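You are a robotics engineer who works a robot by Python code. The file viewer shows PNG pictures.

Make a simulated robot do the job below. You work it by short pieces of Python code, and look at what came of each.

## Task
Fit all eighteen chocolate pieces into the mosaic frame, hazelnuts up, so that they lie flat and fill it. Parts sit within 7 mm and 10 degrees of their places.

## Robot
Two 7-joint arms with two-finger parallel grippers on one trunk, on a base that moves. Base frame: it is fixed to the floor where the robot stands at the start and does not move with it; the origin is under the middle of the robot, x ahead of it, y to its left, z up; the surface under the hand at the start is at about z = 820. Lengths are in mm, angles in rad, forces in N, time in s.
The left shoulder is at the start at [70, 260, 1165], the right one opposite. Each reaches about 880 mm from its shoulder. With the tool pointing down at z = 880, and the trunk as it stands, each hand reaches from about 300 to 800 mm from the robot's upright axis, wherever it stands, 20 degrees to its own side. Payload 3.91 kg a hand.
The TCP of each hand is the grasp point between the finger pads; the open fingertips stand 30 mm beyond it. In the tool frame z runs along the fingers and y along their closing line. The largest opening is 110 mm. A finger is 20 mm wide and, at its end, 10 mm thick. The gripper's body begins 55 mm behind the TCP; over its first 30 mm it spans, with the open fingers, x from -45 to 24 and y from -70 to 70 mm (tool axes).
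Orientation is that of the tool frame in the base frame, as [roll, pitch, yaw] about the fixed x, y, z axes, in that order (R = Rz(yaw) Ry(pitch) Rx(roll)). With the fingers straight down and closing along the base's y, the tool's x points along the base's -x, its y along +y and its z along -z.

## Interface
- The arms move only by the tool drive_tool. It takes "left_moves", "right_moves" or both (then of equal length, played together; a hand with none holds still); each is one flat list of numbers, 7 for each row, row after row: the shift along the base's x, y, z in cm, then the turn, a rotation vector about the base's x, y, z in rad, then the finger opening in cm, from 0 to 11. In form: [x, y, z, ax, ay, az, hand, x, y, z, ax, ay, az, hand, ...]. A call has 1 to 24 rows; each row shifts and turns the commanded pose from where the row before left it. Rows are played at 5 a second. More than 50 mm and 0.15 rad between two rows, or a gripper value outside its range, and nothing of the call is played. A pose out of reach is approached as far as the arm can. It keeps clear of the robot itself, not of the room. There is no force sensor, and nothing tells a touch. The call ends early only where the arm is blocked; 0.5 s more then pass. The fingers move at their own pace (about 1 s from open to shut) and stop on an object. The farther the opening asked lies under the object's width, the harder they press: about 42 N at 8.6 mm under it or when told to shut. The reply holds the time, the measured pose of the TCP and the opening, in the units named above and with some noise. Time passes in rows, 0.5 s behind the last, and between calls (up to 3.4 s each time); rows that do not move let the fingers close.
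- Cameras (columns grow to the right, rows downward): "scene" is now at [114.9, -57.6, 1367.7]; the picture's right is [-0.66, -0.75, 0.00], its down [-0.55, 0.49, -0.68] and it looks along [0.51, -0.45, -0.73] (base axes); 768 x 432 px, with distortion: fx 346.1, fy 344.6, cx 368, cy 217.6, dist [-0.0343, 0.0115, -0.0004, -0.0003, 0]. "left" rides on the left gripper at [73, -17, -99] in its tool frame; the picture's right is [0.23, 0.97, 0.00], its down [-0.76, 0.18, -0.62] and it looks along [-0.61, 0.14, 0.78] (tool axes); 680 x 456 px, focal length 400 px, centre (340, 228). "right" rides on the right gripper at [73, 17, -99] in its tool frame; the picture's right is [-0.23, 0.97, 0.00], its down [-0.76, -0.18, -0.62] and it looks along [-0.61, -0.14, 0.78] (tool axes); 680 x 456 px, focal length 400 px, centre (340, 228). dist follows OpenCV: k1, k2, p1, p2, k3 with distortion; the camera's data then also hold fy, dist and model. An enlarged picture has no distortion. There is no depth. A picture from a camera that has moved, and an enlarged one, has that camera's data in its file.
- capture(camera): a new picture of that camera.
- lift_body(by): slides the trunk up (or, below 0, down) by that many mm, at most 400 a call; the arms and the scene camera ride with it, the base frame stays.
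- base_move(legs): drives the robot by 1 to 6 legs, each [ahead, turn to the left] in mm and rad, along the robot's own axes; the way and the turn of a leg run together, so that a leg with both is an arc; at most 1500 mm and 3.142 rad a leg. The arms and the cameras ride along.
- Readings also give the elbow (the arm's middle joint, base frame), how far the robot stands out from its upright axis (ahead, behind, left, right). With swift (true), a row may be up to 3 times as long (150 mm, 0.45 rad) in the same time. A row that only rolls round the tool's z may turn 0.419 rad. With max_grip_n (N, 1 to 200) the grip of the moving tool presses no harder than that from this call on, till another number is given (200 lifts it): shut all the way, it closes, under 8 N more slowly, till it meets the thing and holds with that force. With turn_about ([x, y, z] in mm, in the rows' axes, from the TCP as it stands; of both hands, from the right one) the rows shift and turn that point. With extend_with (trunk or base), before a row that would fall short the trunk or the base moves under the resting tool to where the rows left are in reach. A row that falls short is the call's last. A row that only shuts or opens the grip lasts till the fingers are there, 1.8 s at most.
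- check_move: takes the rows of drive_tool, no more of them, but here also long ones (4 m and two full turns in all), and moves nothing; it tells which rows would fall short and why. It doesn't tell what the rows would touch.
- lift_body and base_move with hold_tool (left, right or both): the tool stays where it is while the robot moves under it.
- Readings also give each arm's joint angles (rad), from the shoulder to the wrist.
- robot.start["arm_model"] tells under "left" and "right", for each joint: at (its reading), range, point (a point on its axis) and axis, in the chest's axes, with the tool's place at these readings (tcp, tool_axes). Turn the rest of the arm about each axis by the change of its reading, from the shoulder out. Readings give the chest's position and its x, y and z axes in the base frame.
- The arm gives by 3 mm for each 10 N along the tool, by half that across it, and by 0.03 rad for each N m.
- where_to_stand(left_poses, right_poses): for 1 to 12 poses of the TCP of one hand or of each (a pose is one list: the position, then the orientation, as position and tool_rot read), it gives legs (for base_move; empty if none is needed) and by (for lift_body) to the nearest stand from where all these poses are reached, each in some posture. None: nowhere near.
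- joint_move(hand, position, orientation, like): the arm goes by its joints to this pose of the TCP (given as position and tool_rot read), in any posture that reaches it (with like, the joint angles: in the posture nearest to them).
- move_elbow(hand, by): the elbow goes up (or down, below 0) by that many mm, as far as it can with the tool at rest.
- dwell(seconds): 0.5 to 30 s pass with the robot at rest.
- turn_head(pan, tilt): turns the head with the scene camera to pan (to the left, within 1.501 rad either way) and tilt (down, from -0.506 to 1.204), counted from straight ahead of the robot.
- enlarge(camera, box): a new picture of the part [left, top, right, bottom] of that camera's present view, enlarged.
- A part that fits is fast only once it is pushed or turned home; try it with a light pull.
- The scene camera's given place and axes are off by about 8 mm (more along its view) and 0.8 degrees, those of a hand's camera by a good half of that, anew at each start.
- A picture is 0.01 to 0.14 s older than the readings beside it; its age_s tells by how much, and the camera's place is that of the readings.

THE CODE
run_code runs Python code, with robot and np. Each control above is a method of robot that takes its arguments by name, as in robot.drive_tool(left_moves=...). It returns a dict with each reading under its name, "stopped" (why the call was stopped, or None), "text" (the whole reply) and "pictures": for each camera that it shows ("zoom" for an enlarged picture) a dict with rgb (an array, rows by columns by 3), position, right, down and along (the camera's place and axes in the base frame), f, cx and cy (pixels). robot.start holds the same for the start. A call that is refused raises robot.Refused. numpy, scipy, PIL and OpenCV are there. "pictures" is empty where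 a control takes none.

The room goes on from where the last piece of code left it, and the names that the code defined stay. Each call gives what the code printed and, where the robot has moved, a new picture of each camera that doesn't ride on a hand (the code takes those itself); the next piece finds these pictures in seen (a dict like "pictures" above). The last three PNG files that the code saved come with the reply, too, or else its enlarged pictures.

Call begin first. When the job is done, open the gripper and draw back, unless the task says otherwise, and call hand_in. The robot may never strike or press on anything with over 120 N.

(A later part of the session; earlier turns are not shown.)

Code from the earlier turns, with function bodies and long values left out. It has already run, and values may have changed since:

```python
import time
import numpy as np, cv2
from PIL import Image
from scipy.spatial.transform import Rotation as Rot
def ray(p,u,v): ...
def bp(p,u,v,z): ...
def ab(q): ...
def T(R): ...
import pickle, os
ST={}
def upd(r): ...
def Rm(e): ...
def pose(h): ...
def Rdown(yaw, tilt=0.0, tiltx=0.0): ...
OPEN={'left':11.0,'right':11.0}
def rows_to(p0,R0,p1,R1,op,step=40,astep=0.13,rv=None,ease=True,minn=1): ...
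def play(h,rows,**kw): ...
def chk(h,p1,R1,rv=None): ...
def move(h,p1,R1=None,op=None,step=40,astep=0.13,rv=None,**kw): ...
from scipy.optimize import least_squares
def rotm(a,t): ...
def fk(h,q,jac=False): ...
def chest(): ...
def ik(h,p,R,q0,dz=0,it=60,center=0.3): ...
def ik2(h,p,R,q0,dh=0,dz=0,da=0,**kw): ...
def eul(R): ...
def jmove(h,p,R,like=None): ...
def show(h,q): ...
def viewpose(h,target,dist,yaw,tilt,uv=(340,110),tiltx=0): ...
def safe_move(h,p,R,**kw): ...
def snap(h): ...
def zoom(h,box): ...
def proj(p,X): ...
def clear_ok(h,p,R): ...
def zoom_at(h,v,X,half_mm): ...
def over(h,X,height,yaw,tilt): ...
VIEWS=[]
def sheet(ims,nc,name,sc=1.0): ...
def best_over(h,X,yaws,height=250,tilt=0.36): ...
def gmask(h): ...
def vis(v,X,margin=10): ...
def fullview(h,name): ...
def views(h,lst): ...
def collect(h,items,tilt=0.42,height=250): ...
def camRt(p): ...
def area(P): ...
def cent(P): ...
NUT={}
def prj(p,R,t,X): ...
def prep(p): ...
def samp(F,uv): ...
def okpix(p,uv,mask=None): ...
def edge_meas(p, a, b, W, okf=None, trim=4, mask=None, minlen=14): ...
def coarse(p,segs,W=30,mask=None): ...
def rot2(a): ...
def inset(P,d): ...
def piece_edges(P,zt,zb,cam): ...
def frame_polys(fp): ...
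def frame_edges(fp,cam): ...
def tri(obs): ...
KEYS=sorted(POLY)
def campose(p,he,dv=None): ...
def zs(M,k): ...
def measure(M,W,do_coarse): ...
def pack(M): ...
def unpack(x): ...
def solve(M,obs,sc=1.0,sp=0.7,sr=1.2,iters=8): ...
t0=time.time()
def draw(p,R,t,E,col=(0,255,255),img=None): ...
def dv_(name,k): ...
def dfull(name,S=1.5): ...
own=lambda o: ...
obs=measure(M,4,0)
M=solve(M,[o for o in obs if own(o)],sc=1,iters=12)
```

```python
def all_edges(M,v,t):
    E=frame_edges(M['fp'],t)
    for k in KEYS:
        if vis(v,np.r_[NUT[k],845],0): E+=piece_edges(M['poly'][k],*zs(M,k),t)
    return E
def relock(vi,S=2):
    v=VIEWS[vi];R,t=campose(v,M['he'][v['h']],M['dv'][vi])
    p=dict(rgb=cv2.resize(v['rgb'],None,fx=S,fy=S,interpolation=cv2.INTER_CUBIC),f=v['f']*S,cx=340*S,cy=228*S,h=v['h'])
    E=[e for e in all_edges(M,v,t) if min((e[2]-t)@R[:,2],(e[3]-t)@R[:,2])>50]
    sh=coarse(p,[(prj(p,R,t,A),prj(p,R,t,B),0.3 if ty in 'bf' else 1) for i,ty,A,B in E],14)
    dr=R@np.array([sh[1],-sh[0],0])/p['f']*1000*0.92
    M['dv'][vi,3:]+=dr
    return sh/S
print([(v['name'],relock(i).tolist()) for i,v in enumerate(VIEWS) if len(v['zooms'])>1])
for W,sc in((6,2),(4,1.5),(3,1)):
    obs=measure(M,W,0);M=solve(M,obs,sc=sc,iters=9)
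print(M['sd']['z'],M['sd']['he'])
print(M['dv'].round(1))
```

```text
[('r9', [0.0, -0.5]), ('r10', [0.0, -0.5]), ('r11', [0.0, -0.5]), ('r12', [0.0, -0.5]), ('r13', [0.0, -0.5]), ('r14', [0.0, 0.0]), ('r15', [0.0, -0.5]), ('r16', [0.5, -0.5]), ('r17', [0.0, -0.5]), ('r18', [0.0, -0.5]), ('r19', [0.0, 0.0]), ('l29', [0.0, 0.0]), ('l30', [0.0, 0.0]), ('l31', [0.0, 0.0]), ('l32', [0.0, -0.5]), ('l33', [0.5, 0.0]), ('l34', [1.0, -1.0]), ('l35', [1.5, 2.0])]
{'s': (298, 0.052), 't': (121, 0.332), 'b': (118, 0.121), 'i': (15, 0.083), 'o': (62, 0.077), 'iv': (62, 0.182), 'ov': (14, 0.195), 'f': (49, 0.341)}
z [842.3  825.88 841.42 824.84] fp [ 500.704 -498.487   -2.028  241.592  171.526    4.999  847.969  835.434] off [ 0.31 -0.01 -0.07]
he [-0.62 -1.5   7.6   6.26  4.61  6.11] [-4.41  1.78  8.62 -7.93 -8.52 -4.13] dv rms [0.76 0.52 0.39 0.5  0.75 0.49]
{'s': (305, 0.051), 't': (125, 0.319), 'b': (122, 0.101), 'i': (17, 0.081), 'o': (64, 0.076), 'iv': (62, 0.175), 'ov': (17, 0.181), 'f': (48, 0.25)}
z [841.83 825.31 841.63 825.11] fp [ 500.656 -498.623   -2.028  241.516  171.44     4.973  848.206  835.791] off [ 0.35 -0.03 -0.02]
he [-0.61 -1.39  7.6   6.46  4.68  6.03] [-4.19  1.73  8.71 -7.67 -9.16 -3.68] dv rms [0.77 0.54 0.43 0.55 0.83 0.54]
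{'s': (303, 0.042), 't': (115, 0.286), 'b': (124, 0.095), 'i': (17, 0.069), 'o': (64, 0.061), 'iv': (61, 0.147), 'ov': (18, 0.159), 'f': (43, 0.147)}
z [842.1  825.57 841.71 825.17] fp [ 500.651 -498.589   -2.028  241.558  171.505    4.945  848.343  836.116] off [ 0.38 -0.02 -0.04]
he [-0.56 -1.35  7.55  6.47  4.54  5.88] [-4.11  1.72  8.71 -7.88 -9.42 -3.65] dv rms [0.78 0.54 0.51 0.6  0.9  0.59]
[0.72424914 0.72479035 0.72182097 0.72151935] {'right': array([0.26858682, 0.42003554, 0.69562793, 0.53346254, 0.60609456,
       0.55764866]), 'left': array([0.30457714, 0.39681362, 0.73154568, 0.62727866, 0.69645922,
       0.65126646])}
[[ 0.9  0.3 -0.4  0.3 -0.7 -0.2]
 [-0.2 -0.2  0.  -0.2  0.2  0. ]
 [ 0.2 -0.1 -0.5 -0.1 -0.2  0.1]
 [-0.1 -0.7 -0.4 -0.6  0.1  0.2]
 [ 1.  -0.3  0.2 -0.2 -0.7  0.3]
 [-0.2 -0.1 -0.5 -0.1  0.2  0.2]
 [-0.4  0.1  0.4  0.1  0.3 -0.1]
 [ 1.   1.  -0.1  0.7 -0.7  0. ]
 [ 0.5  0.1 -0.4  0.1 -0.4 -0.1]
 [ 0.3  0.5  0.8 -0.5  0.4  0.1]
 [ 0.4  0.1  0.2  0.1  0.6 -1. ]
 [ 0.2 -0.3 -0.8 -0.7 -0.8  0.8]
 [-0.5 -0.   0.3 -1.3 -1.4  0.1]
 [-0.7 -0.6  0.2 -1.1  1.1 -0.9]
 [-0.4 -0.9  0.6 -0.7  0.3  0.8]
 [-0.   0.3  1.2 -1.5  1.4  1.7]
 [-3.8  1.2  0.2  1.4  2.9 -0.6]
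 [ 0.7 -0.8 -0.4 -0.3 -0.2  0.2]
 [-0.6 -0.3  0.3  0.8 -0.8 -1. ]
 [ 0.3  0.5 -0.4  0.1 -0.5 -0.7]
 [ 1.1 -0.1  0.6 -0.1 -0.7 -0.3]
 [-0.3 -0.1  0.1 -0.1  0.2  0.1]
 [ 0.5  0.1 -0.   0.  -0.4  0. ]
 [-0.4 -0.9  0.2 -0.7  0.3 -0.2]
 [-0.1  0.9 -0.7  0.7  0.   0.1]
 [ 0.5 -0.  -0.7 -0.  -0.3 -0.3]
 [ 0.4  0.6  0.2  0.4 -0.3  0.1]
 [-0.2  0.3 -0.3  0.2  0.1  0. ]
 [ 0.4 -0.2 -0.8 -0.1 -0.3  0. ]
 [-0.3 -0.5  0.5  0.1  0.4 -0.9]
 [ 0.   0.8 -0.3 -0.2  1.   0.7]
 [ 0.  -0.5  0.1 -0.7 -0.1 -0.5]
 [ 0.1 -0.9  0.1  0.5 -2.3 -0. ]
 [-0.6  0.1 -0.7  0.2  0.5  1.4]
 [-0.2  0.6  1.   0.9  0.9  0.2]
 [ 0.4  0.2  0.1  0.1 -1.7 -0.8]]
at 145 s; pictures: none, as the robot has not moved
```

```python
from scipy.optimize import brentq
pickle.dump(M,open('M.pkl','wb'))
SH={k:M['poly'][k]-cent(M['poly'][k]) for k in KEYS};CEN={k:cent(M['poly'][k]) for k in KEYS}
FL,FW=M['fp'][3:5]
g=brentq(lambda d:sum(area(inset(SH[k],-d)) for k in KEYS)-(FL-2*d)*(FW-2*d),0,3);print('half gap',g,FL-2*g,FW-2*g)
OS={k:inset(SH[k],-g) for k in KEYS}
def elen(P): return np.linalg.norm(np.roll(P,-1,0)-P,axis=1)
def angs(P):
    a=np.roll(P,1,0)-P;b=np.roll(P,-1,0)-P
    return np.degrees(np.arccos((a*b).sum(1)/np.linalg.norm(a,axis=1)/np.linalg.norm(b,axis=1)))
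for k in KEYS: print(k,elen(OS[k]).round(1),angs(OS[k]).round(1))
```

```text
half gap 0.6764229806066643 240.20556642599237 170.15185886530668
A1 [47.2 12.8 29.5 34.3 48.5] [ 80.9 113.5 133.4 128.4  83.8]
A2 [47.5  9.8 31.6 18.6 60.3 26.1] [104.6 142.2 134.7 134.6 102.2 101.7]
A3 [33.1 24.1 46.3 15.8 62.3] [ 83.5 121.5 118.8 123.9  92.3]
A4 [46.8 64.2 56.5 43.3] [ 97.5  90.   67.9 104.7]
A5 [42.6 13.4 46.3 42.4 36.4] [114.7 141.9  91.3 110.   82.2]
A6 [45.6  9.7 48.3 10.5 59.7] [ 71.3 109.5 136.4 132.2  90.5]
A7 [38.7 17.7 62.7 46.3 23.3] [117.  117.7 112.4  61.9 131.1]
A8 [13.  25.7 17.7 23.7 56.2 15.7 58. ] [128.5 141.8 146.1 133.2 124.9 111.6 113.9]
A9 [52.1 43.8 23.9 38.4 32.9] [ 96.3  82.7 130.5 108.5 122. ]
B1 [45.6 50.5 38.6 49.2 31.9] [116.3 108.8  87.6 126.  101.4]
B2 [15.5 39.3 21.  26.  55.7] [ 89.8 120.  124.1 122.3  83.8]
B3 [56.9 37.1 38.5 37.8 63.2] [ 89.9 101.5 125.2 131.4  92. ]
B4 [42.7 26.6 33.3 21.  36.4] [ 79.1 110.2 107.4 115.2 128.2]
B5 [20.6 48.6 38.8 28.4 25.9 38.2] [113.  124.1 103.3 112.5 132.3 134.8]
B6 [38.9 63.7 15.9 13.1 36.1] [107.5  60.3  86.3 145.8 140.1]
B7 [33.5 28.3 37.6 57.4 25.9] [123.2 119.9 122.9  78.   96. ]
B8 [58.7 65.7 47.8 29.3] [ 97.5  66.4  72.9 123.2]
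B9 [47.8 25.  66.8 10.6 35.4] [109.5 107.   90.1  89.7 143.8]
at 145 s; pictures: none, as the robot has not moved
```

```python
RL,RW=FL-2*g,FW-2*g
def norms(P):
    E=np.roll(P,-1,0)-P;E/=np.linalg.norm(E,axis=1)[:,None];return np.c_[E[:,1],-E[:,0]]
def sep(P,Q):
    n=norms(P);s1=((Q@n.T).min(0)-(P*n).sum(1)).max()
    n=norms(Q);s2=((P@n.T).min(0)-(Q*n).sum(1)).max()
    return max(s1,s2)
hx,hy=RL/2,RW/2;B=400
WALLS=[np.array(w,float) for w in([[-B,-B],[B,-B],[B,-hy],[-B,-hy]],[[-B,hy],[B,hy],[B,B],[-B,B]],[[-B,-hy],[-hx,-hy],[-hx,hy],[-B,hy]],[[hx,-hy],[B,-hy],[B,hy],[hx,hy]])]
def wedges(polys):
    out=[];pts=[np.array([sx*hx,sy*hy]) for sx in(-1,1) for sy in(-1,1)]+[v for P in polys for v in P]
    allp=WALLS+polys;NN=[norms(P) for P in allp];done=[]
    for x in pts:
        if any(np.linalg.norm(x-y)<1.8 for y in done): continue
        done.append(x);iv=[]
        for P,n in zip(allp,NN):
            s=((x-P)*n).sum(1)
            if s.max()>1.8: continue
            dd=np.linalg.norm(P-x,axis=1);i=dd.argmin()
            if dd[i]<2.2:
                a=P[(i+1)%len(P)]-P[i];b=P[i-1]-P[i];a0=np.arctan2(a[1],a[0]);iv.append((a0%(2*np.pi),(np.arctan2(b[1],b[0])-a0)%(2*np.pi)))
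            else:
                i=s.argmax();a=P[(i+1)%len(P)]-P[i];iv.append((np.arctan2(a[1],a[0])%(2*np.pi),np.pi))
        iv.sort()
        for i,(a0,w) in enumerate(iv):
            nx=iv[(i+1)%len(iv)][0]+(2*np.pi if i==len(iv)-1 else 0);fw=nx-a0-w
            if fw>np.radians(7): out.append((fw,x,a0+w))
    return out
ANG={k:np.radians(angs(OS[k])) for k in KEYS}
sols=[];cnt=[0];best=[{}]
def dfs(pl,polys):
    cnt[0]+=1
    if len(pl)>len(best[0]): best[0]=dict(pl)
    if len(pl)==18: sols.append(dict(pl));return
    if time.time()-t0>200: return
    w=wedges(polys)
    if not w: return
    fw,x,a0=min(w,key=lambda z:z[0])
    if fw<np.radians(55): return
    for k in KEYS:
        if k in pl: continue
        P=OS[k]
        for i in range(len(P)):
            r=fw-ANG[k][i]
            if not(abs(r)<np.radians(3) or r>np.radians(56)): continue
            e=P[(i+1)%len(P)]-P[i];a=a0-np.arctan2(e[1],e[0])+(r/2 if abs(r)<0.1 else 0)
            c=x-rot2(a)@P[i];Q=P@rot2(a).T+c
            if np.abs(Q[:,0]).max()>hx+1.5 or np.abs(Q[:,1]).max()>hy+1.5: continue
            if any(sep(Q,O)<-1.5 for O in polys): continue
            pl[k]=np.r_[c,a];dfs(pl,polys+[Q]);del pl[k]
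t0=time.time();dfs({},[]);print(cnt,len(sols),len(best[0]),time.time()-t0)
def placed(k,s,S=None): return (SH if S is None else S)[k]@rot2(s[2]).T+s[:2]
COL=dict(A1='d',A2='p',A3='m',A4='m',A5='g',A6='m',A7='d',A8='g',A9='w',B1='w',B2='w',B3='d',B4='p',B5='m',B6='d',B7='g',B8='p',B9='w')
RGB=dict(d=(80,50,40),p=(240,110,150),m=(170,100,50),g=(150,190,80),w=(240,230,200))
def plot(sol,name,sc=4):
    im=np.full((int((FW+20)*sc),int((FL+20)*sc),3),120,np.uint8)
    f=lambda P:((P*[1,-1]+[FL/2+10,FW/2+10])*sc*16).astype(np.int32)
    cv2.fillPoly(im,[f(np.array([[-1,-1],[1,-1],[1,1],[-1,1]])*[FL/2,FW/2])],(0,0,0),cv2.LINE_AA,4)
    for k,s in sol.items():
        cv2.fillPoly(im,[f(placed(k,s))],RGB[COL[k]],cv2.LINE_AA,4);cv2.putText(im,k,tuple((f(s[:2])//16-[15,-8]).tolist()),0,0.8,(0,0,255),2)
    if name: Image.fromarray(im).save(name)
    return im
plot(sols[0] if sols else best[0],'sol.png');
```

```text
[228] 0 17 0.9225044250488281
at 145 s; pictures: sol.png
```

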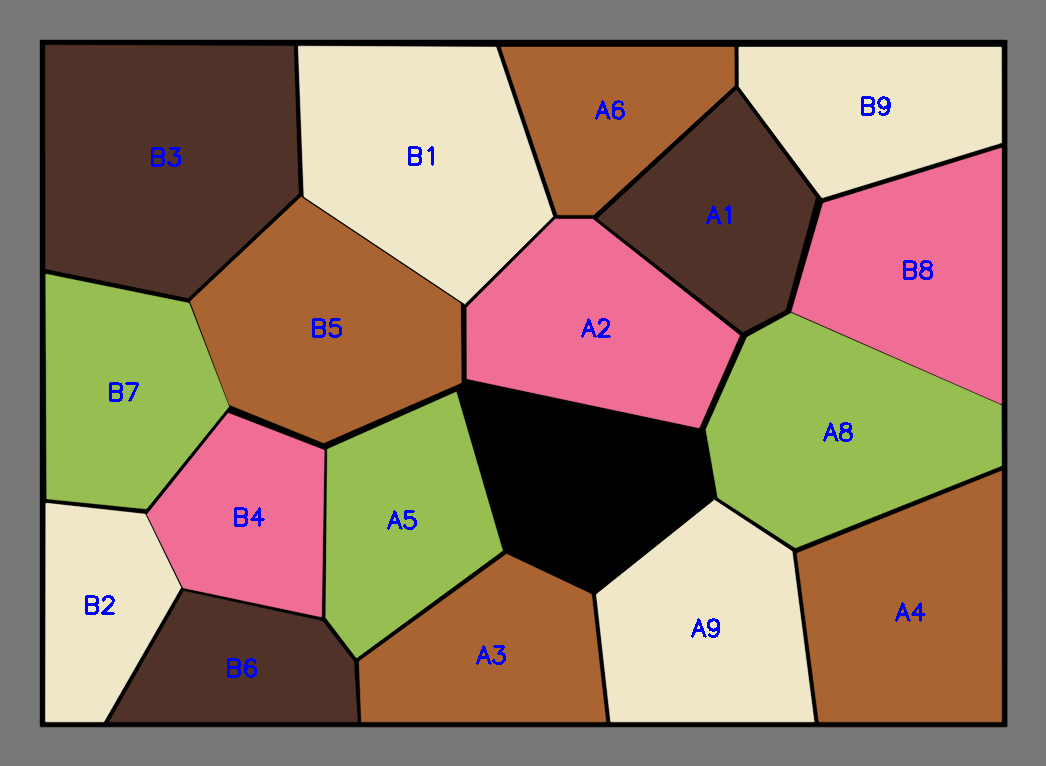

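```python
sol=dict(best[0])
# A7 into the hole
bst=None
for a in np.radians(np.arange(0,360,2)):
    for dx in range(-3,4,2):
        for dy in range(-3,4,2):
            s=np.array([14+dx,-22+dy,a]);Q=placed('A7',s)
            m=min(sep(Q,placed(k,sol[k])) for k in('A2','A5','A3','A9','A8'))
            if bst is None or m>bst[0]: bst=(m,s)
print(bst);sol['A7']=bst[1]
sol={k:np.r_[-s[:2],(s[2]+2*np.pi)%(2*np.pi)-np.pi] for k,s in sol.items()}
def adjacency(sol):
    adj=[];wl=[]
    PP={k:placed(k,sol[k],OS) for k in sol}
    for k in KEYS:
        P=PP[k];n=norms(P)
        for i in range(len(P)):
            a,b=P[i],P[(i+1)%len(P)];m=(a+b)/2;bb=None
            for l in KEYS:
                if l==k: continue
                Q=PP[l]
                for j in range(len(Q)):
                    d=np.linalg.norm(Q[j]-b)+np.linalg.norm(Q[(j+1)%len(Q)]-a)
                    if bb is None or d<bb[0]: bb=(d,l,j)
            if bb[0]<9:
                if k<bb[1]: adj.append((k,i,bb[1],bb[2]))
            else: wl.append((k,i,np.round(n[i])))
    return adj,wl
ADJ,WL=adjacency(sol);print(len(ADJ),len(WL))
def gaps(sol,only=None):
    out=[];PP={k:placed(k,sol[k]) for k in sol}
    for k,i,l,j in ADJ:
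        if k not in sol or l not in sol or (only and only not in(k,l)): continue
        P,Q=PP[k],PP[l]
        if elen(P)[i]<elen(Q)[j]: P,Q,i,j=Q,P,j,i
        n=norms(P)[i];out.append((k+l,(Q[[j,(j+1)%len(Q)]]-P[i])@n))
    for k,i,n in WL:
        if k not in sol or (only and k!=only): continue
        P=PP[k];out.append((k+'w',abs(n)@[FL/2,FW/2]-P[[i,(i+1)%len(P)]]@n))
    return out
def f(x):
    s={k:x[3*i:3*i+3] for i,k in enumerate(KEYS)};return np.concatenate([g_ for _,g_ in gaps(s)])-x[-1]
r=least_squares(f,np.r_[np.concatenate([sol[k] for k in KEYS]),1.4])
SOL={k:r.x[3*i:3*i+3] for i,k in enumerate(KEYS)};print('gap',r.x[-1],'rms',r.fun.std())
print([(n,g_.round(2).tolist()) for n,g_ in gaps(SOL)])
for k in KEYS: print(k,SOL[k].round(2),'turn',np.degrees((SOL[k][2]+M['fp'][2]+np.pi)%(2*np.pi)-np.pi).round())
plot(SOL,'sol2.png');
```

```text
(np.float64(0.026829615035900645), array([ 15.       , -25.       ,   4.1887902]))
38 16
gap 1.357926186827273 rms 0.14843406825079533
[('A1A2', [1.28, 1.25]), ('A1A8', [1.49, 1.55]), ('A1B8', [1.68, 1.24]), ('A1B9', [1.27, 1.23]), ('A1A6', [1.62, 1.53]), ('A2A6', [1.32, 1.25]), ('A2B1', [1.24, 1.32]), ('A2B5', [1.55, 1.45]), ('A2A7', [1.11, 1.1]), ('A2A8', [1.42, 1.5]), ('A3A9', [1.33, 1.37]), ('A3A7', [1.07, 1.18]), ('A3A5', [1.46, 1.34]), ('A3B6', [1.41, 1.04]), ('A4A8', [1.43, 1.5]), ('A4A9', [1.32, 1.37]), ('A5B4', [1.36, 1.14]), ('A5B6', [1.61, 1.47]), ('A5A7', [1.54, 1.31]), ('A5B5', [1.46, 1.53]), ('A6B1', [1.42, 1.37]), ('A6B9', [1.23, 1.26]), ('A7A9', [1.24, 1.36]), ('A7A8', [1.36, 1.47]), ('A8A9', [1.29, 1.31]), ('A8B8', [1.21, 1.25]), ('B1B3', [1.58, 1.27]), ('B1B5', [1.15, 1.24]), ('B2B6', [1.38, 1.39]), ('B2B4', [1.27, 1.21]), ('B2B7', [1.45, 1.35]), ('B3B7', [1.3, 1.56]), ('B3B5', [1.71, 1.61]), ('B4B5',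 [1.38, 1.31]), ('B4B7', [1.28, 1.41]), ('B4B6', [1.38, 1.41]), ('B5B7', [1.2, 1.32]), ('B8B9', [1.16, 1.25]), ('A3w', [1.21, 1.18]), ('A4w', [1.49, 1.44]), ('A4w', [1.4, 1.38]), ('A6w', [1.46, 1.44]), ('A8w', [1.52, 1.61]), ('A9w', [1.25, 1.27]), ('B1w', [1.17, 1.15]), ('B2w', [1.31, 1.37]), ('B2w', [1.25, 1.31]), ('B3w', [1.59, 1.65]), ('B3w', [1.67, 1.62]), ('B6w', [1.54, 1.48]), ('B7w', [1.21, 1.32]), ('B8w', [1.34, 1.38]), ('B9w', [1.19, 1.22]), ('B9w', [1.15, 1.15])]
A1 [-50.21 -42.01  -1.95] turn 132.0
A2 [-18.82 -13.78   2.23] turn 11.0
A3 [ 7.89 68.14  0.79] turn -71.0
A4 [-96.73  57.31  -0.73] turn -158.0
A5 [29.66 34.37 -1.78] turn 142.0
A6 [-22.17 -68.34  -2.1 ] turn 123.0
A7 [-15.2   24.18   1.06] turn -55.0
A8 [-78.78  12.26  -2.  ] turn 129.0
A9 [-45.8   61.45   0.42] turn -92.0
B1 [ 25.24 -57.09   1.22] turn -46.0
B2 [106.18  55.69  -0.63] turn -152.0
B3 [ 89.44 -56.    -1.2 ] turn 175.0
B4 [68.5  33.33 -0.15] turn -125.0
B5 [ 48.68 -13.23   2.  ] turn -2.0
B6 [70.55 71.09 -2.27] turn 114.0
B7 [100.53   2.43  -1.17] turn 177.0
B8 [-98.31 -28.72  -2.22] turn 116.0
B9 [-87.91 -69.61  -1.11] turn -180.0
at 145 s; pictures: sol2.png
```

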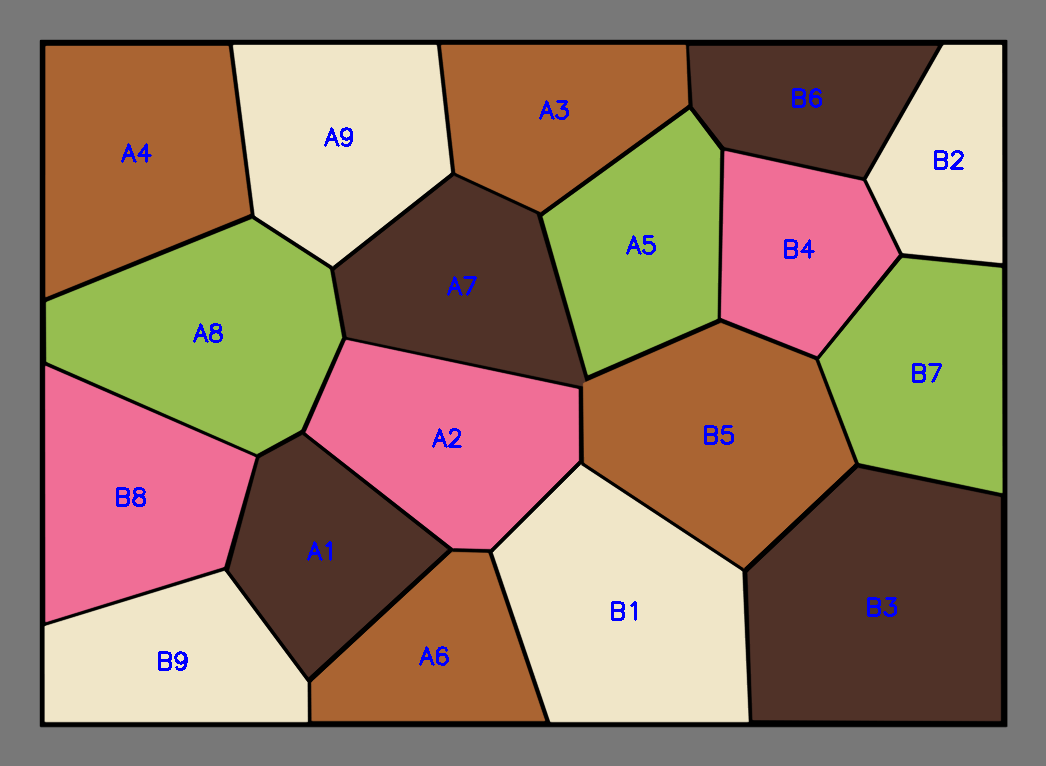

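```python
FP=M['fp'];HE=M['he']
def f2w(xy): return np.asarray(xy)@rot2(FP[2]).T+FP[:2]
def w2f(xy): return (np.asarray(xy)-FP[:2])@rot2(FP[2])
ZRIM,ZFL=FP[6],FP[7]
r=safe_move('right',np.r_[f2w([80,-30]),915],Rdown(np.pi),op=1.7)
upd(robot.dwell(seconds=1));print(ST['right_opening'],pose('right')[0])
v=snap('right');z=zoom('right',[230,90,450,237])
r=upd(robot.drive_tool(left_moves=[0,0,0,0,0,0,1.7]));OPEN['left']=1.7
upd(robot.dwell(seconds=1));print(ST['left_opening'])
vl=snap('left');zl=zoom('left',[230,90,450,237])
FING=dict(right=(v,z),left=(vl,zl))
sheet([v['rgb'],z['rgb'],vl['rgb'],zl['rgb']],2,'fing.png')
```

```text
17.1 [ 439.6 -558.2  913.7]
17.2
at 150 s; pictures: scene, fing.png
```

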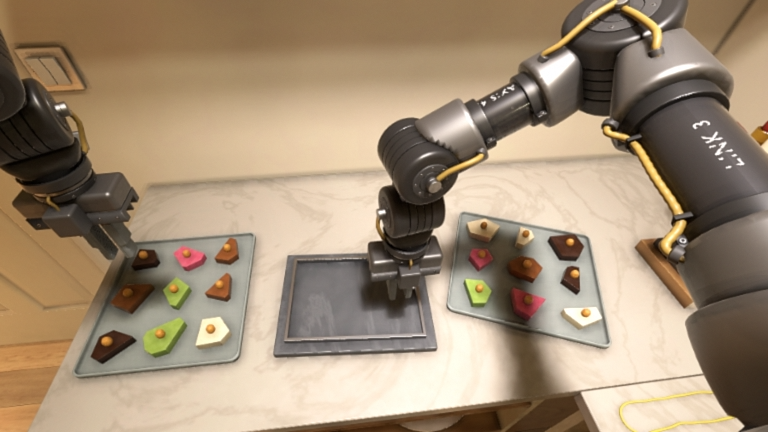

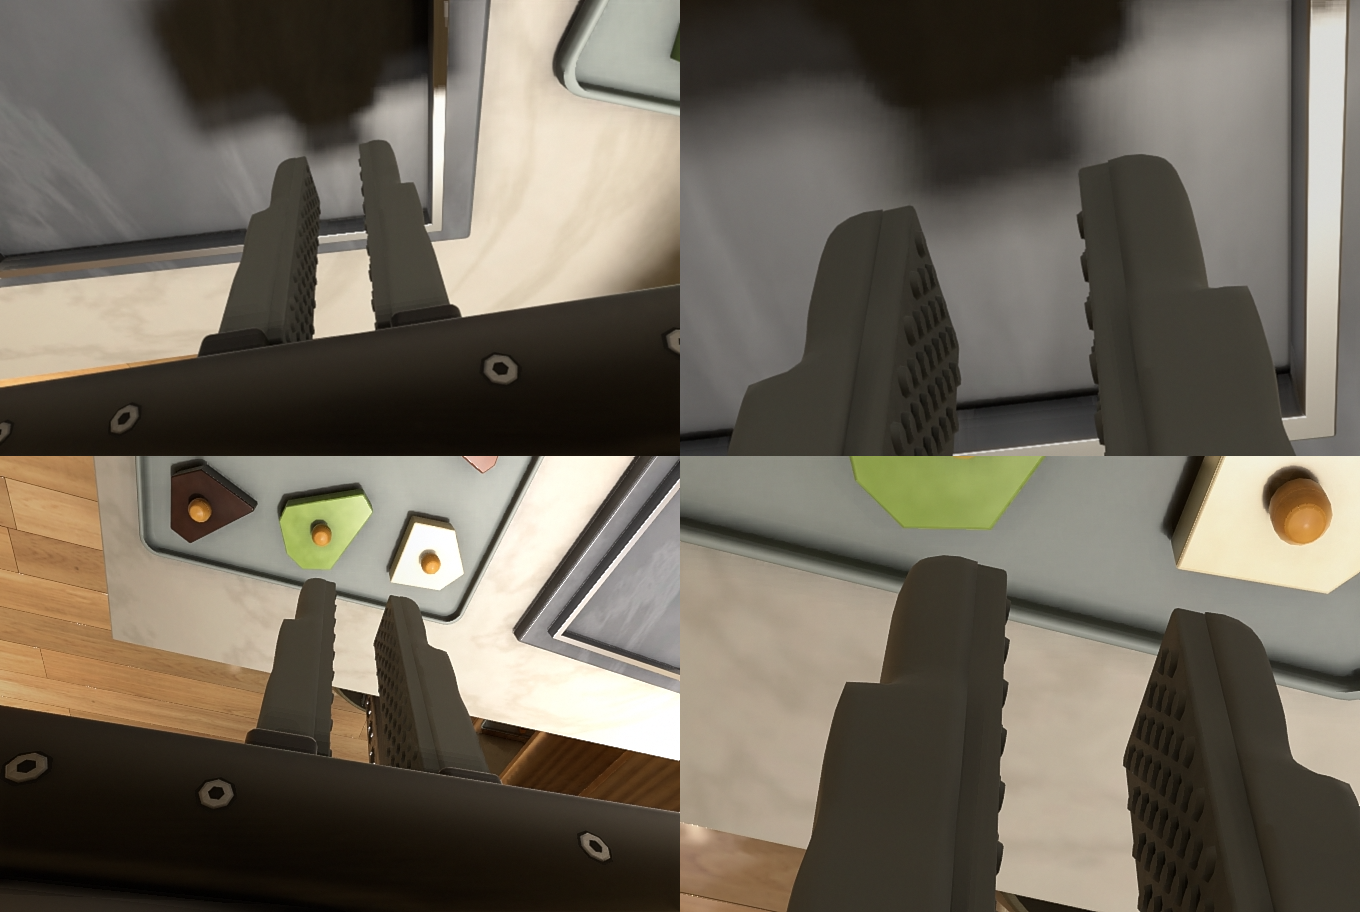

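```python
CT={}
for h in('right','left'):
    Ts=[];Rs=[]
    for v in VIEWS:
        if v['h']!=h: continue
        Rc,tc=campose(v,HE[h]);P,R=v['tcp'];Ts.append(R.T@(tc-P));Rs.append(R.T@Rc)
    CT[h]=(np.mean(Ts,0),Rot.from_matrix(Rs).mean().as_matrix());print(h,CT[h][0].round(2))
upd(robot.drive_tool(left_moves=[0,0,0,0,0,0,11],right_moves=[0,0,0,0,0,0,11]));upd(robot.dwell(seconds=1));print(ST['left_opening'],ST['right_opening'])
ZO=[zoom('right',[120,150,234,226]),zoom('right',[460,85,574,161]),zoom('left',[120,65,234,141]),zoom('left',[460,145,574,221])]
upd(robot.drive_tool(left_moves=[0,0,0,0,0,0,1.7],right_moves=[0,0,0,0,0,0,1.7]));upd(robot.dwell(seconds=1));print(ST['left_opening'],ST['right_opening'])
sheet([z['rgb'] for z in ZO],2,'fing2.png')
```

```text
right [ 70.18  16.15 -91.96]
left [ 65.91 -19.34 -93.25]
109.9 109.7
16.6 16.8
at 155 s; pictures: scene, fing2.png
```

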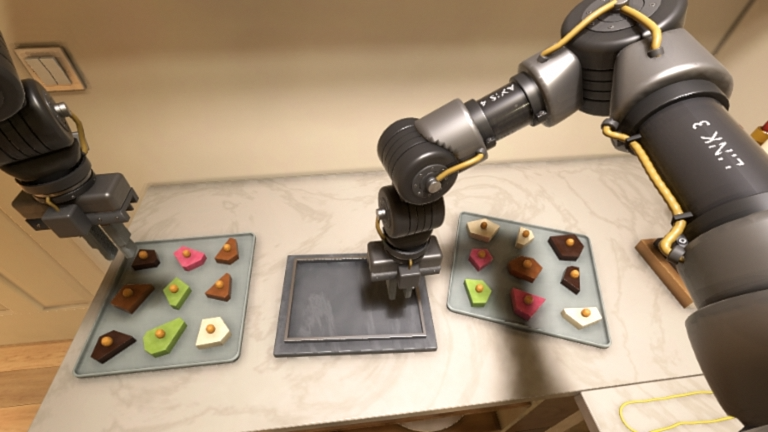

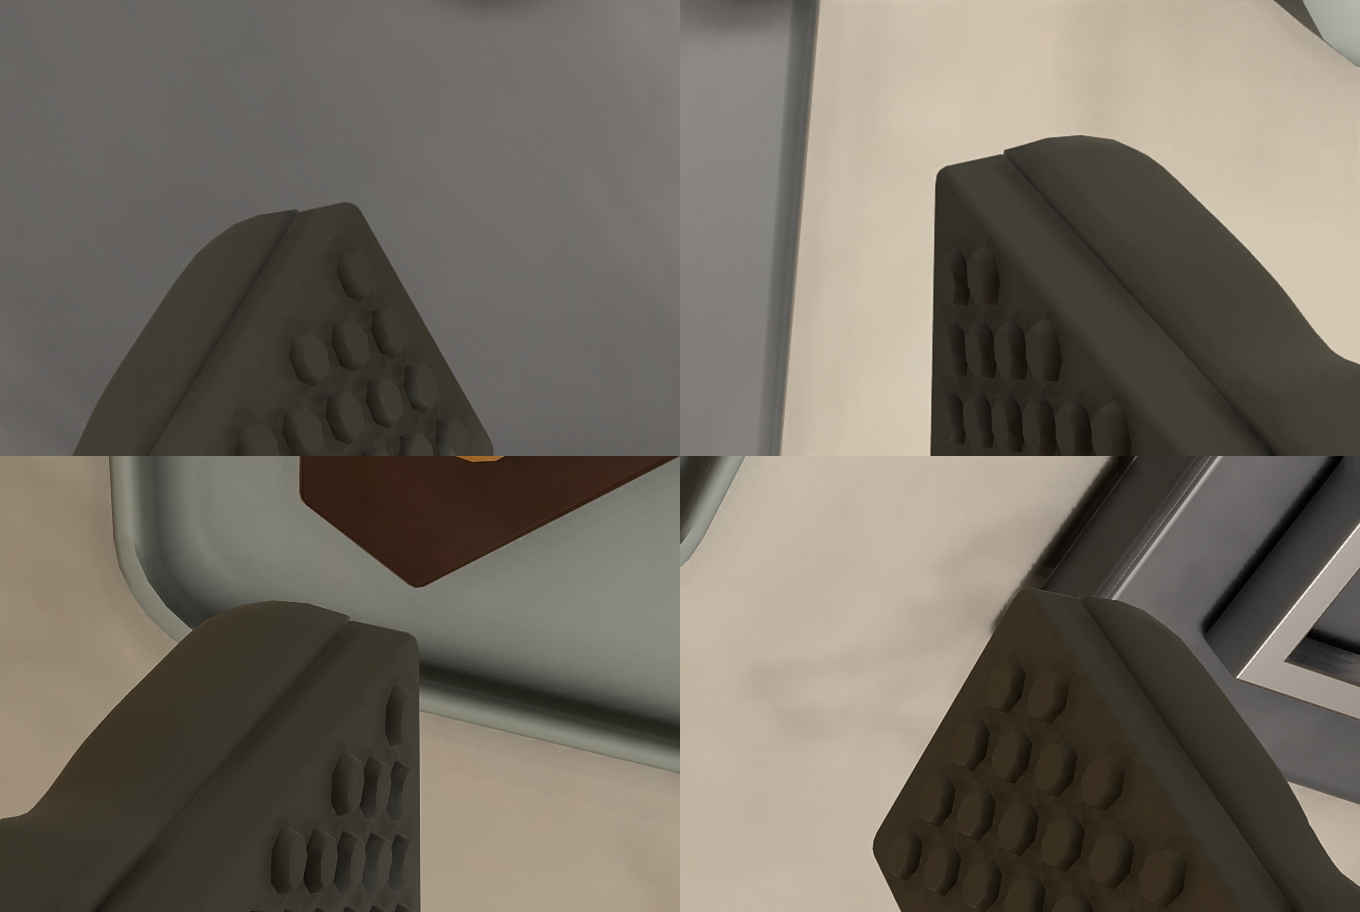

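```python
def tool_ray(h,p,u): return CT[h][1]@np.array([(u[0]-p['cx'])/p['f'],(u[1]-p['cy'])/p['f'],1])
for h,ob in (('right',[(ZO[0],(355,200),-1,110),(ZO[1],(256,169),1,110),(FING['right'][1],(233,205),-1,17),(FING['right'][1],(398,168),1,17)]),
             ('left',[(ZO[2],(419,178),-1,110),(ZO[3],(342,131),1,110),(FING['left'][1],(327,113),-1,17),(FING['left'][1],(494,151),1,17)])):
    def f(x):
        out=[]
        for p,u,s,o in ob:
            X=np.array([x[0],x[1]+s*(o/2+x[3]),x[2]]);d=tool_ray(h,p,u);d/=np.linalg.norm(d);w=X-CT[h][0];out+=list(w-d*(w@d))
        return out
    r=least_squares(f,[10,0,30,0]);print(h,r.x.round(2),np.abs(r.fun).max().round(2))
```

```text
right [ 9.86  0.09 29.69  0.74] 0.07
left [10.18  0.15 29.3   0.75] 0.1
at 155 s; pictures: none, as the robot has not moved
```

```python
TH=16.55  # between the chamfers
BEV=0.7
def finger_mask(h,op):
    m=np.zeros((456,680),np.uint8);t,R=CT[h]
    for s in(-1,1):
        for xr,y0,y1,z0,z1 in((10.5,-0.3,12,5,30.3),(12.5,-0.3,17,-42,11),(16,-1,21,-60,-32)):
            P=np.array([[x,s*(op/2+y),z] for x in(-xr,xr) for y in(y0,y1) for z in(z0,z1)])
            u=prj(dict(f=399.7,cx=340,cy=228),R,t,P)
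            cv2.fillConvexPoly(m,cv2.convexHull(u.astype(np.int32)),1)
    poly=np.array([(0,384),(680,280),(680,456),(0,456)] if h=='right' else [(0,246),(680,350),(680,456),(0,456)],np.int32)
    cv2.fillPoly(m,[poly],1)
    return cv2.dilate(m,np.ones((5,5),np.uint8))
def look(h,boxes=None):
    v=snap(h);v['op']=ST[h+'_opening'];v['mask']=finger_mask(h,v['op'])
    if boxes is None: boxes=[[x,y,x+227,y+152] for y in(0,152) for x in(0,226,453)]
    v['tiles']=[zoom(h,b) for b in boxes]
    return v
# object state: x,y,zb(true bottom),yaw,tx,ty in world
def obj_T(s): return Rot.from_rotvec([s[4],s[5],0]).as_matrix()@rotm([0,0,1],s[3]),np.array(s[:3])
def obj_edges(k,s,cam):
    R,t=obj_T(s);c=R.T@(cam-t)
    return [(i,ty,A,B) for i,ty,A,B in piece_edges(SH[k],BEV+TH,BEV,c)]
def occluded(X,cam,objs,skip=None,rim=True,mg=0.5):
    # X: n x 3 world points; True where the ray to the camera passes through a piece, a nut or the rim
    occ=np.zeros(len(X),bool)
    def prism(Xl,cl,P,z0,z1,mg):
        D=cl-Xl;n=norms(P);lo=np.maximum((z0-Xl[:,2])/D[:,2],1e-3);hi=np.minimum((z1-Xl[:,2])/D[:,2],1)
        a=Xl[:,:2]@n.T-(P*n).sum(1)-mg;b=D[:,:2]@n.T
        with np.errstate(divide='ignore',invalid='ignore'): q=-a/b
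        lo=np.maximum(lo,np.where(b<0,q,-1e9).max(1));hi=np.minimum(hi,np.where(b>0,q,1e9).min(1))
        return hi>lo
    for k,s in objs.items():
        R,t=obj_T(s);Xl=(X-t)@R;cl=(cam-t)@R
        if k!=skip: occ|=prism(Xl,cl,SH[k],0,18,mg)
        occ|=prism(Xl,cl,NUTP,18,40,0.7)
    if rim:
        Pi,Po=frame_polys(FP)
        for i in range(4):
            j=(i+1)%4;occ|=prism(X,cam,np.array([Pi[i],Po[i],Po[j],Pi[j]]),ZFL,ZRIM,mg)
    return occ
NUTP=8.7*np.c_[np.cos(np.arange(10)*np.pi/5),np.sin(np.arange(10)*np.pi/5)]/np.cos(np.pi/10)
OFFS={'t':0.38,'iv':-0.02,'ov':-0.04}
def scene_edges(objs,cam,use_frame=True):
    E=[]
    if use_frame: E+=[('F',i,ty,A,B) for i,ty,A,B in frame_edges(FP,cam)]
    for k,s in objs.items():
        for i,ty,A,B in obj_edges(k,s,cam):
            if ty=='t':
                n=np.r_[norms(SH[k])[i],0];A=A+n*OFFS['t'];B=B+n*OFFS['t']
            E.append((k,i,ty,A,B))
    return E
def toW(k,objs,X):
    if k=='F': return X
    R,t=obj_T(objs[k]);return X@R.T+t
def meas_scene(v,R,t,objs,Wmm,use_frame=True,only=None,types=None):
    obs=[]
    for k,i,ty,A,B in scene_edges(objs,t,use_frame):
        if only is not None and k not in only: continue
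        if types is not None and ty not in types: continue
        Aw,Bw=toW(k,objs,A),toW(k,objs,B)
        ss=np.linspace(0,1,max(12,int(np.linalg.norm(A-B))));X=Aw+ss[:,None]*(Bw-Aw);dep=(X-t)@R[:,2]
        good=(dep>60)&(dep<330)
        if good.sum()<5: continue
        u=prj(v,R,t,X);good&=(u[:,0]>0)&(u[:,0]<680)&(u[:,1]>0)&(u[:,1]<456)
        if good.sum()<5: continue
        good&=~occluded(X,t,objs,skip=k,rim=k!='F',mg=0.5 if ty in 'bf' else 0.0)
        if good.sum()<4: continue
        for ti,p in enumerate(v['tiles']):
            uu=prj(p,R,t,X);ins=good&(uu[:,0]>0)&(uu[:,0]<680)&(uu[:,1]>0)&(uu[:,1]<456)
            if ins.sum()<4: continue
            idx=np.where(ins)[0];i0,i1=idx[0],idx[-1];d=dep[idx].mean()
            al=np.linalg.norm(uu[i0:i1+1]-uu[i0],axis=1);al/=al[-1];gg=ins[i0:i1+1].astype(float)
            W=max(2.0,Wmm*p['f']/d)
            m=edge_meas(p,uu[i0],uu[i1],W,okf=lambda s:np.interp(s,al,gg)>0.99,mask=v['mask'],trim=5,minlen=20)
            if m is None or m[1]<0.035: continue
            obs.append(dict(k=k,i=i,ty=ty,A=A,B=B,xy=(m[0]-[p['cx'],p['cy']])/p['f'],s=m[1],L=m[2]*d/p['f'],d=d,ti=ti,px=m[0]))
    return obs
SIG2={'s':0.08,'t':0.3,'b':0.25,'i':0.1,'o':0.1,'iv':0.2,'ov':0.2,'f':0.3}
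def fit_scene(v,R0,t0,objs0,sig,obs,x,sc=1,csig=(0.8,0.0012)):
    ks=list(sig);pr=np.r_[[csig[0]]*3,[csig[1]]*3,np.concatenate([sig[k] for k in ks]) if ks else []]
    def state(x):
        y=x*pr;o=dict(objs0)
        for j,k in enumerate(ks): o[k]=objs0[k]+y[6+6*j:12+6*j]
        return Rot.from_rotvec(y[3:6]).as_matrix()@R0,t0+y[:3],o
    if x is None: x=np.zeros(len(pr))
    if not obs: return x,state(x),None
    A=np.array([o['A'] for o in obs]);B=np.array([o['B'] for o in obs]);XY=np.array([np.c_[o['xy'],[1,1]] for o in obs]);dd=np.array([o['d'] for o in obs])
    sg=np.array([SIG2[o['ty']]*max(1,np.sqrt(15/o['L']))*max(1,np.sqrt(0.12/o['s'])) for o in obs])*sc
    kk=np.array([o['k'] for o in obs]);grp={k:kk==k for k in set(kk)}
    def res(x):
        R,t,o=state(x);Aw=A.copy();Bw=B.copy()
        for k,m in grp.items():
            if k!='F': Ro,to=obj_T(o[k]);Aw[m]=A[m]@Ro.T+to;Bw[m]=B[m]@Ro.T+to
        l=np.cross((Aw-t)@R,(Bw-t)@R);l/=np.linalg.norm(l[:,:2],axis=1)[:,None]
        e=np.einsum('nki,ni->nk',XY,l)*dd[:,None]
        return np.r_[(e/sg[:,None]).ravel(),x],e
    ne=2*len(obs)
    for it in range(10):
        r,e=res(x)
        if it in(0,5): J=np.array([(res(x+1e-3*u)[0]-r)/1e-3 for u in np.eye(len(x))]).T
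        w=np.ones(len(r))
        if it>0 or sc<=1.5: w[:ne]=np.repeat(1/(1+(r[:ne].reshape(-1,2)**2).mean(1)/4),2)
        H=J.T@(J*w[:,None]);x=x-np.linalg.solve(H,J.T@(w*r))
    r,e=res(x)
    for o,ee in zip(obs,e): o['e']=ee
    return x,state(x),np.linalg.inv(H)*np.outer(pr,pr)
def locate(v,objs,sig,sched=((2.2,6),(1.0,2.5),(0.5,1)),use_frame=True,csig=(0.8,0.0012),cam=None):
    R0,t0=campose(v,HE[v['h']]) if cam is None else cam
    x=None;R,t,o=R0,t0,dict(objs)
    for W,sc in sched:
        obs=meas_scene(v,R,t,o,W,use_frame)
        x,(R,t,o),cov=fit_scene(v,R0,t0,objs,sig,obs,x,sc,csig)
    Rt=R@CT[v['h']][1].T;P=t-Rt@CT[v['h']][0]
    v['fit']=dict(R=R,t=t,objs=o,obs=obs,cov=cov,P=P,Rt=Rt,dt=t-t0,dr=Rot.from_matrix(R@R0.T).as_rotvec(),ks=list(sig),use_frame=use_frame)
    return v['fit']
def mosaic(v,name=None,S=2.2,extra=None):
    im=cv2.resize(v['rgb'],None,fx=S,fy=S,interpolation=cv2.INTER_CUBIC)
    for p in v['tiles']:
        s=v['f']*S/p['f'];A=np.array([[s,0,340*S-s*p['cx']+0.5*s-0.5],[0,s,228*S-s*p['cy']+0.5*s-0.5]])
        w=cv2.warpAffine(p['rgb'],A,im.shape[1::-1],flags=cv2.INTER_LINEAR,borderMode=cv2.BORDER_REPLICATE);m=cv2.warpAffine(np.ones((456,680),np.uint8),A,im.shape[1::-1],flags=cv2.INTER_NEAREST)>0
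        im[m]=w[m]
    im=(255*(im/255.)**0.75).astype(np.uint8)
    F=v.get('fit');p=dict(rgb=im,f=v['f']*S,cx=340*S,cy=228*S)
    if F:
        for k,i,ty,A,B in scene_edges(F['objs'],F['t'],F['use_frame']):
            Aw,Bw=toW(k,F['objs'],A),toW(k,F['objs'],B);X=np.linspace(Aw,Bw,max(5,int(np.linalg.norm(A-B)/1.5)))
            X=X[((X-F['t'])@F['R'][:,2]>40)]
            if not len(X): continue
            X=X[~occluded(X,F['t'],F['objs'],skip=k,rim=k!='F',mg=0)]
            for u in prj(p,F['R'],F['t'],X):
                if 0<u[0]<680*S-1 and 0<u[1]<456*S-1 and not v['mask'][int(u[1]/S),int(u[0]/S)]: cv2.circle(im,(int(u[0]*16-8),int(u[1]*16-8)),14,(0,255,255),-1,cv2.LINE_AA,4)
    im=im[:int(335*S)]
    if name: Image.fromarray(im).save(name)
    return im
t0=time.time();v=look('right');print(time.time()-t0);F=locate(v,{},{});print(time.time()-t0)
print(F['dt'],F['dr'],np.sqrt(np.diag(F['cov'])),[(o['ty'],o['e'].round(2).tolist()) for o in F['obs']])
mosaic(v,'m.png');
```

```text
9.004769563674927
9.301489353179932
[-0.12198781  0.31628937  0.69183775] [-0.0003187   0.00031412 -0.00085797] [0.5182298  0.23437468 0.59694914 0.00097479 0.00108029 0.00074944] [('iv', [-0.19, -0.04]), ('iv', [0.0, 0.0]), ('o', [0.06, -0.04]), ('o', [-0.04, -0.04]), ('f', [0.18, 0.26]), ('f', [0.29, 0.32]), ('iv', [0.14, -0.13]), ('iv', [0.21, 0.21]), ('o', [0.01, -0.02]), ('o', [-0.05, -0.01])]
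at 155 s; pictures: m.png
```

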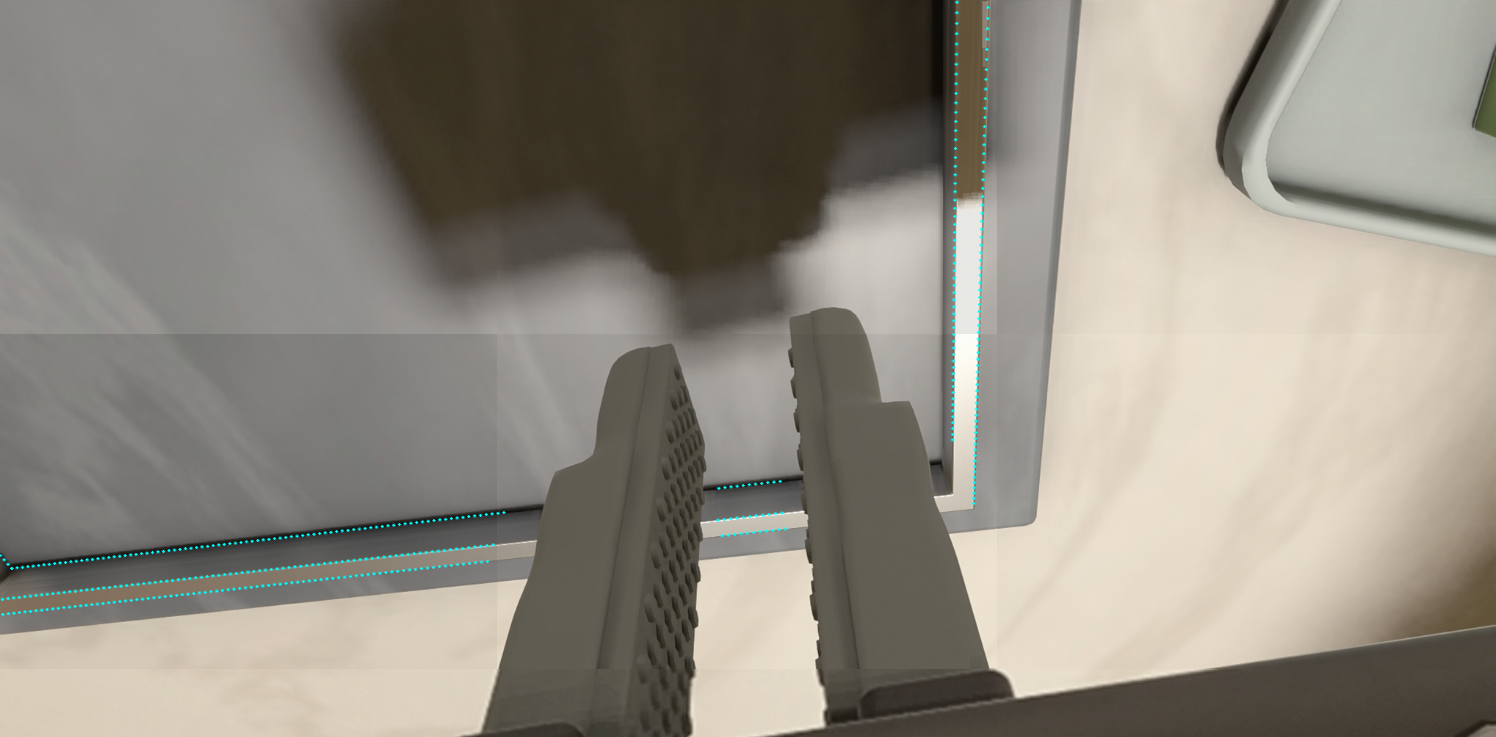

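```python
def step(h,d=(0,0,0),rv=(0,0,0),n=1,op=None,hold=1,**kw):
    if op is not None: OPEN[h]=op
    rows=[[*(np.array(d,float)/10/n),*(np.array(rv,float)/n),OPEN[h]]]*n+[[0,0,0,0,0,0,OPEN[h]]]*hold
    return play(h,rows,**kw)
safe_move('right',np.r_[f2w([0,-15]),935],Rdown(np.pi))
upd(robot.dwell(seconds=0.5))
def vp():
    v=look('right');F=locate(v,{},{});return F,v
F,v=vp();P0=F['P'];R0_=F['Rt'];cum=np.zeros(3);print(np.sqrt(np.diag(F['cov'])).round(4))
for d in [(0,0,0),(0.5,0,0),(0.5,0,0),(-0.5,0,0),(0,0.5,0),(0,0.5,0),(0,-0.3,0),(0,0,-5),(0,0,-15),(0,0,20),(3,0,0),(-3,0,0)]:
    step('right',d,n=max(1,int(abs(d[2])/5)));cum+=d
    F,v=vp()
    print(d,'vis err',(F['P']-P0-cum).round(2),(Rot.from_matrix(F['Rt']@R0_.T).as_rotvec()*1000).round(1),'read err',(v['tcp'][0]-P0-cum).round(1),'picpose',(-F['dt']).round(1))
```

```text
[0.2247 0.2358 0.0894 0.0008 0.0009 0.0006]
(0, 0, 0) vis err [-0.04 -0.14 -0.02] [ 0.   0.  -0.1] read err [-0.1 -0.6 -1.5] picpose [-0.2  0.  -0.9]
(0.5, 0, 0) vis err [-0.54 -0.2  -0.01] [ 0.1  0.  -0.2] read err [-0.6 -0.7 -1.5] picpose [-0.2  0.  -0.9]
(0.5, 0, 0) vis err [-1.03 -0.22 -0.02] [ 0.  -0.  -0.2] read err [-1.  -0.7 -1.5] picpose [-0.1  0.  -0.9]
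(-0.5, 0, 0) vis err [-0.9   0.17 -0.33] [ 0.  -0.1 -0.4] read err [-1.  -0.3 -1.8] picpose [-0.2  0.1 -0.9]
(0, 0.5, 0) vis err [-0.43  0.47 -0.47] [ 0.7 -0.3 -0.5] read err [-0.5  1.4 -0.7] picpose [ 0.6  0.7 -0.2]
(0, 0.5, 0) vis err [-0.3   1.62 -0.67] [ 0.6  0.5 -0.4] read err [-1.5  2.3 -0.7] picpose [ 0.9  0.6 -1.5]
(0, -0.3, 0) vis err [ 0.11  0.54 -0.92] [ 0.7 -0.4 -0.4] read err [-0.1  0.2 -0.5] picpose [ 0.4  0.6 -1.1]
(0, 0, -5) vis err [ 0.35  0.17 -0.86] [ 1.2 -0.8 -1. ] read err [ 1.1  0.4 -2. ] picpose [0.4 0.4 0.3]
(0, 0, -15) vis err [ 0.02  0.94 -1.64] [ 0.5 -0.3 -0.6] read err [ 0.1  0.9 -2. ] picpose [-0.5  0.3 -0.9]
(0, 0, 20) vis err [ 0.06 -0.85 -0.93] [ 0.4 -1.4 -0.5] read err [-1.3 -1.2 -1.5] picpose [ 0.2  1.2 -1.2]
(3, 0, 0) vis err [ 0.53 -0.6  -1.  ] [ 0.2  0.1 -0.4] read err [ 0.5 -0.4 -2.8] picpose [-0.3  0.7  0.6]
(-3, 0, 0) vis err [ 0.98 -1.   -1.27] [ 0.8 -0.9 -0.5] read err [ 1.  -0.2 -2.5] picpose [ 0.1 -0.6  1. ]
at 164 s; pictures: scene, 486_zoom.png, 487_zoom.png, 488_zoom.png
```

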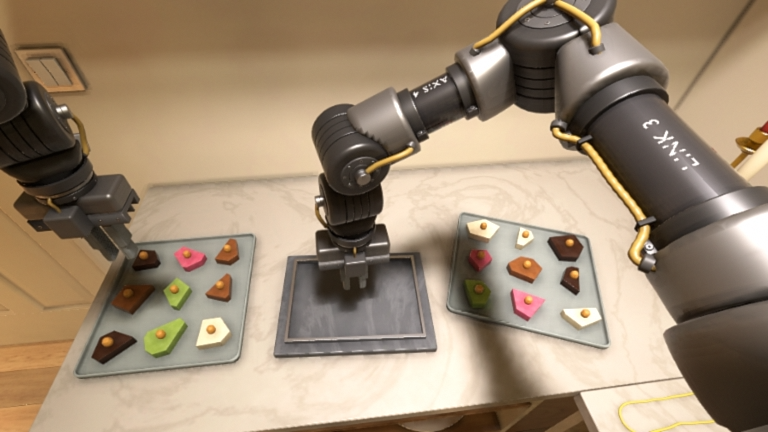

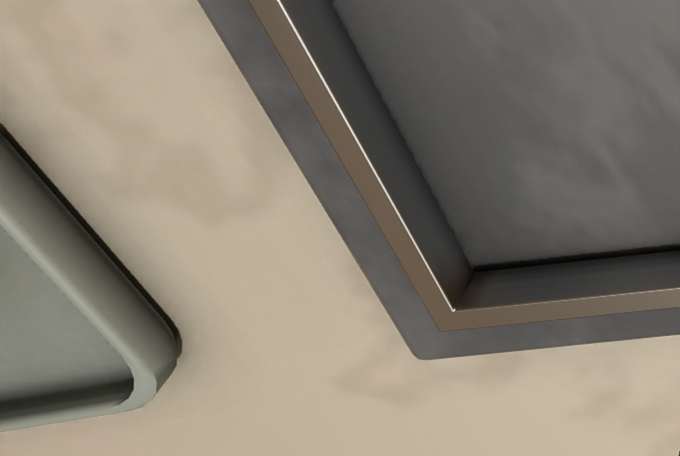

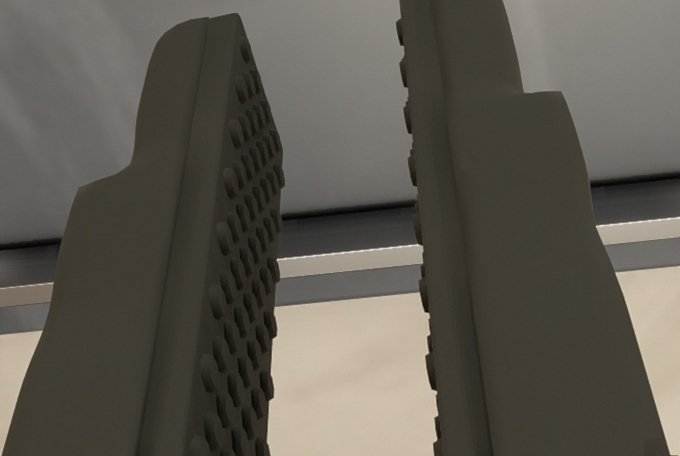

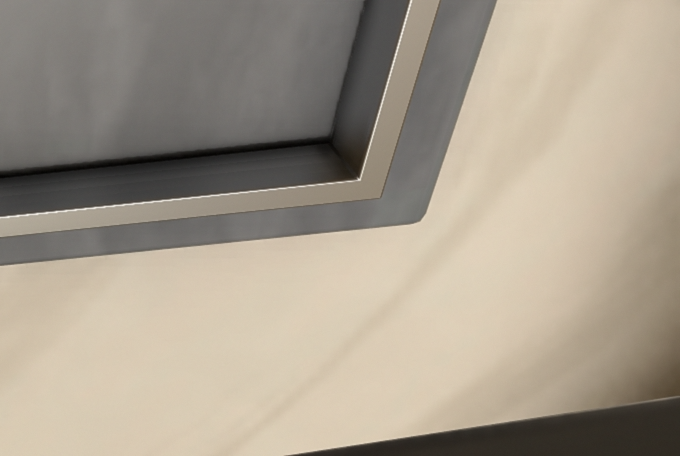

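```python
def hop(h,d,rv=(0,0,0),up=16,n=4,**kw):
    o=OPEN[h]
    rows=[[0,0,up/20,0,0,0,o],[d[0]/10,d[1]/10,up/20+d[2]/10,*rv,o],[0,0,0,0,0,0,o]]+[[0,0,-up/10/n,0,0,0,o]]*n+[[0,0,0,0,0,0,o]]
    return play(h,rows,**kw)
hop('right',(0,0,0))
F,v=vp();P0=F['P'];R0_=F['Rt'];cum=np.zeros(3)
def tipe(F): return (F['P']+F['Rt']@[0,0,50])-(P0+R0_@[0,0,50])-cum
for d in [(0,0,0),(0.5,0,0),(0.5,0,0),(0,0.5,0),(0,0.5,0),(-0.7,-0.3,0)]:
    hop('right',d);cum+=d
    F,v=vp()
    print(d,'vis err',tipe(F).round(2),(Rot.from_matrix(F['Rt']@R0_.T).as_rotvec()*1000).round(1),ST['right_joint angles'])
for d in [(0,0,-4)]*5:
    step('right',d,n=2);cum+=d
    F,v=vp()
    print(d,'vis err',tipe(F).round(2),(Rot.from_matrix(F['Rt']@R0_.T).as_rotvec()*1000).round(1),ST['right_joint angles'],ST['chest position'])
Image.new('RGB',(8,8)).save('n.png')
```

```text
(0, 0, 0) vis err [-0.38  0.27 -0.68] [ 0.6  0.1 -0.6] [1.801, 0.19, -2.075, 1.852, -1.073, 0.094, 0.19]
(0.5, 0, 0) vis err [-1.21  1.4   0.4 ] [ 0.3  0.9 -0.2] [1.801, 0.19, -2.068, 1.852, -1.08, 0.094, 0.192]
(0.5, 0, 0) vis err [-0.36  0.85  0.6 ] [ 1.8 -0.1 -0.8] [1.798, 0.192, -2.065, 1.847, -1.084, 0.094, 0.185]
(0, 0.5, 0) vis err [ 0.02  0.77 -0.23] [ 1.2  1.1 -0. ] [1.808, 0.187, -2.075, 1.847, -1.072, 0.103, 0.188]
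(0, 0.5, 0) vis err [-1.08  0.49 -0.14] [ 2.3  0.9 -1.1] [1.805, 0.188, -2.068, 1.85, -1.079, 0.099, 0.192]
(-0.7, -0.3, 0) vis err [-0.21  1.12  0.29] [ 2.9  0.4 -1.5] [1.808, 0.187, -2.075, 1.85, -1.07, 0.099, 0.194]
(0, 0, -4) vis err [-0.26 -0.06 -0.38] [ 1.3  0.4 -0.4] [1.799, 0.187, -2.08, 1.847, -1.068, 0.091, 0.188] [41.6, -288.9, 1235.0]
(0, 0, -4) vis err [ 0.08  0.04 -0.13] [ 1.   1.3 -0.2] [1.791, 0.185, -2.084, 1.841, -1.065, 0.086, 0.185] [41.7, -288.8, 1235.0]
(0, 0, -4) vis err [-0.05  0.22  0.33] [ 1.1  0.4 -0.5] [1.784, 0.183, -2.087, 1.836, -1.063, 0.08, 0.182] [41.5, -288.8, 1235.0]
(0, 0, -4) vis err [0.16 1.7  0.35] [ 1.3  0.5 -0.8] [1.775, 0.18, -2.089, 1.831, -1.061, 0.073, 0.182] [41.7, -288.7, 1235.0]
(0, 0, -4) vis err [ 0.23  0.94 -1.2 ] [ 1.  -0.4 -0.5] [1.765, 0.178, -2.094, 1.826, -1.056, 0.065, 0.176] [41.6, -288.8, 1235.0]
at 181 s; pictures: scene, n.png
```

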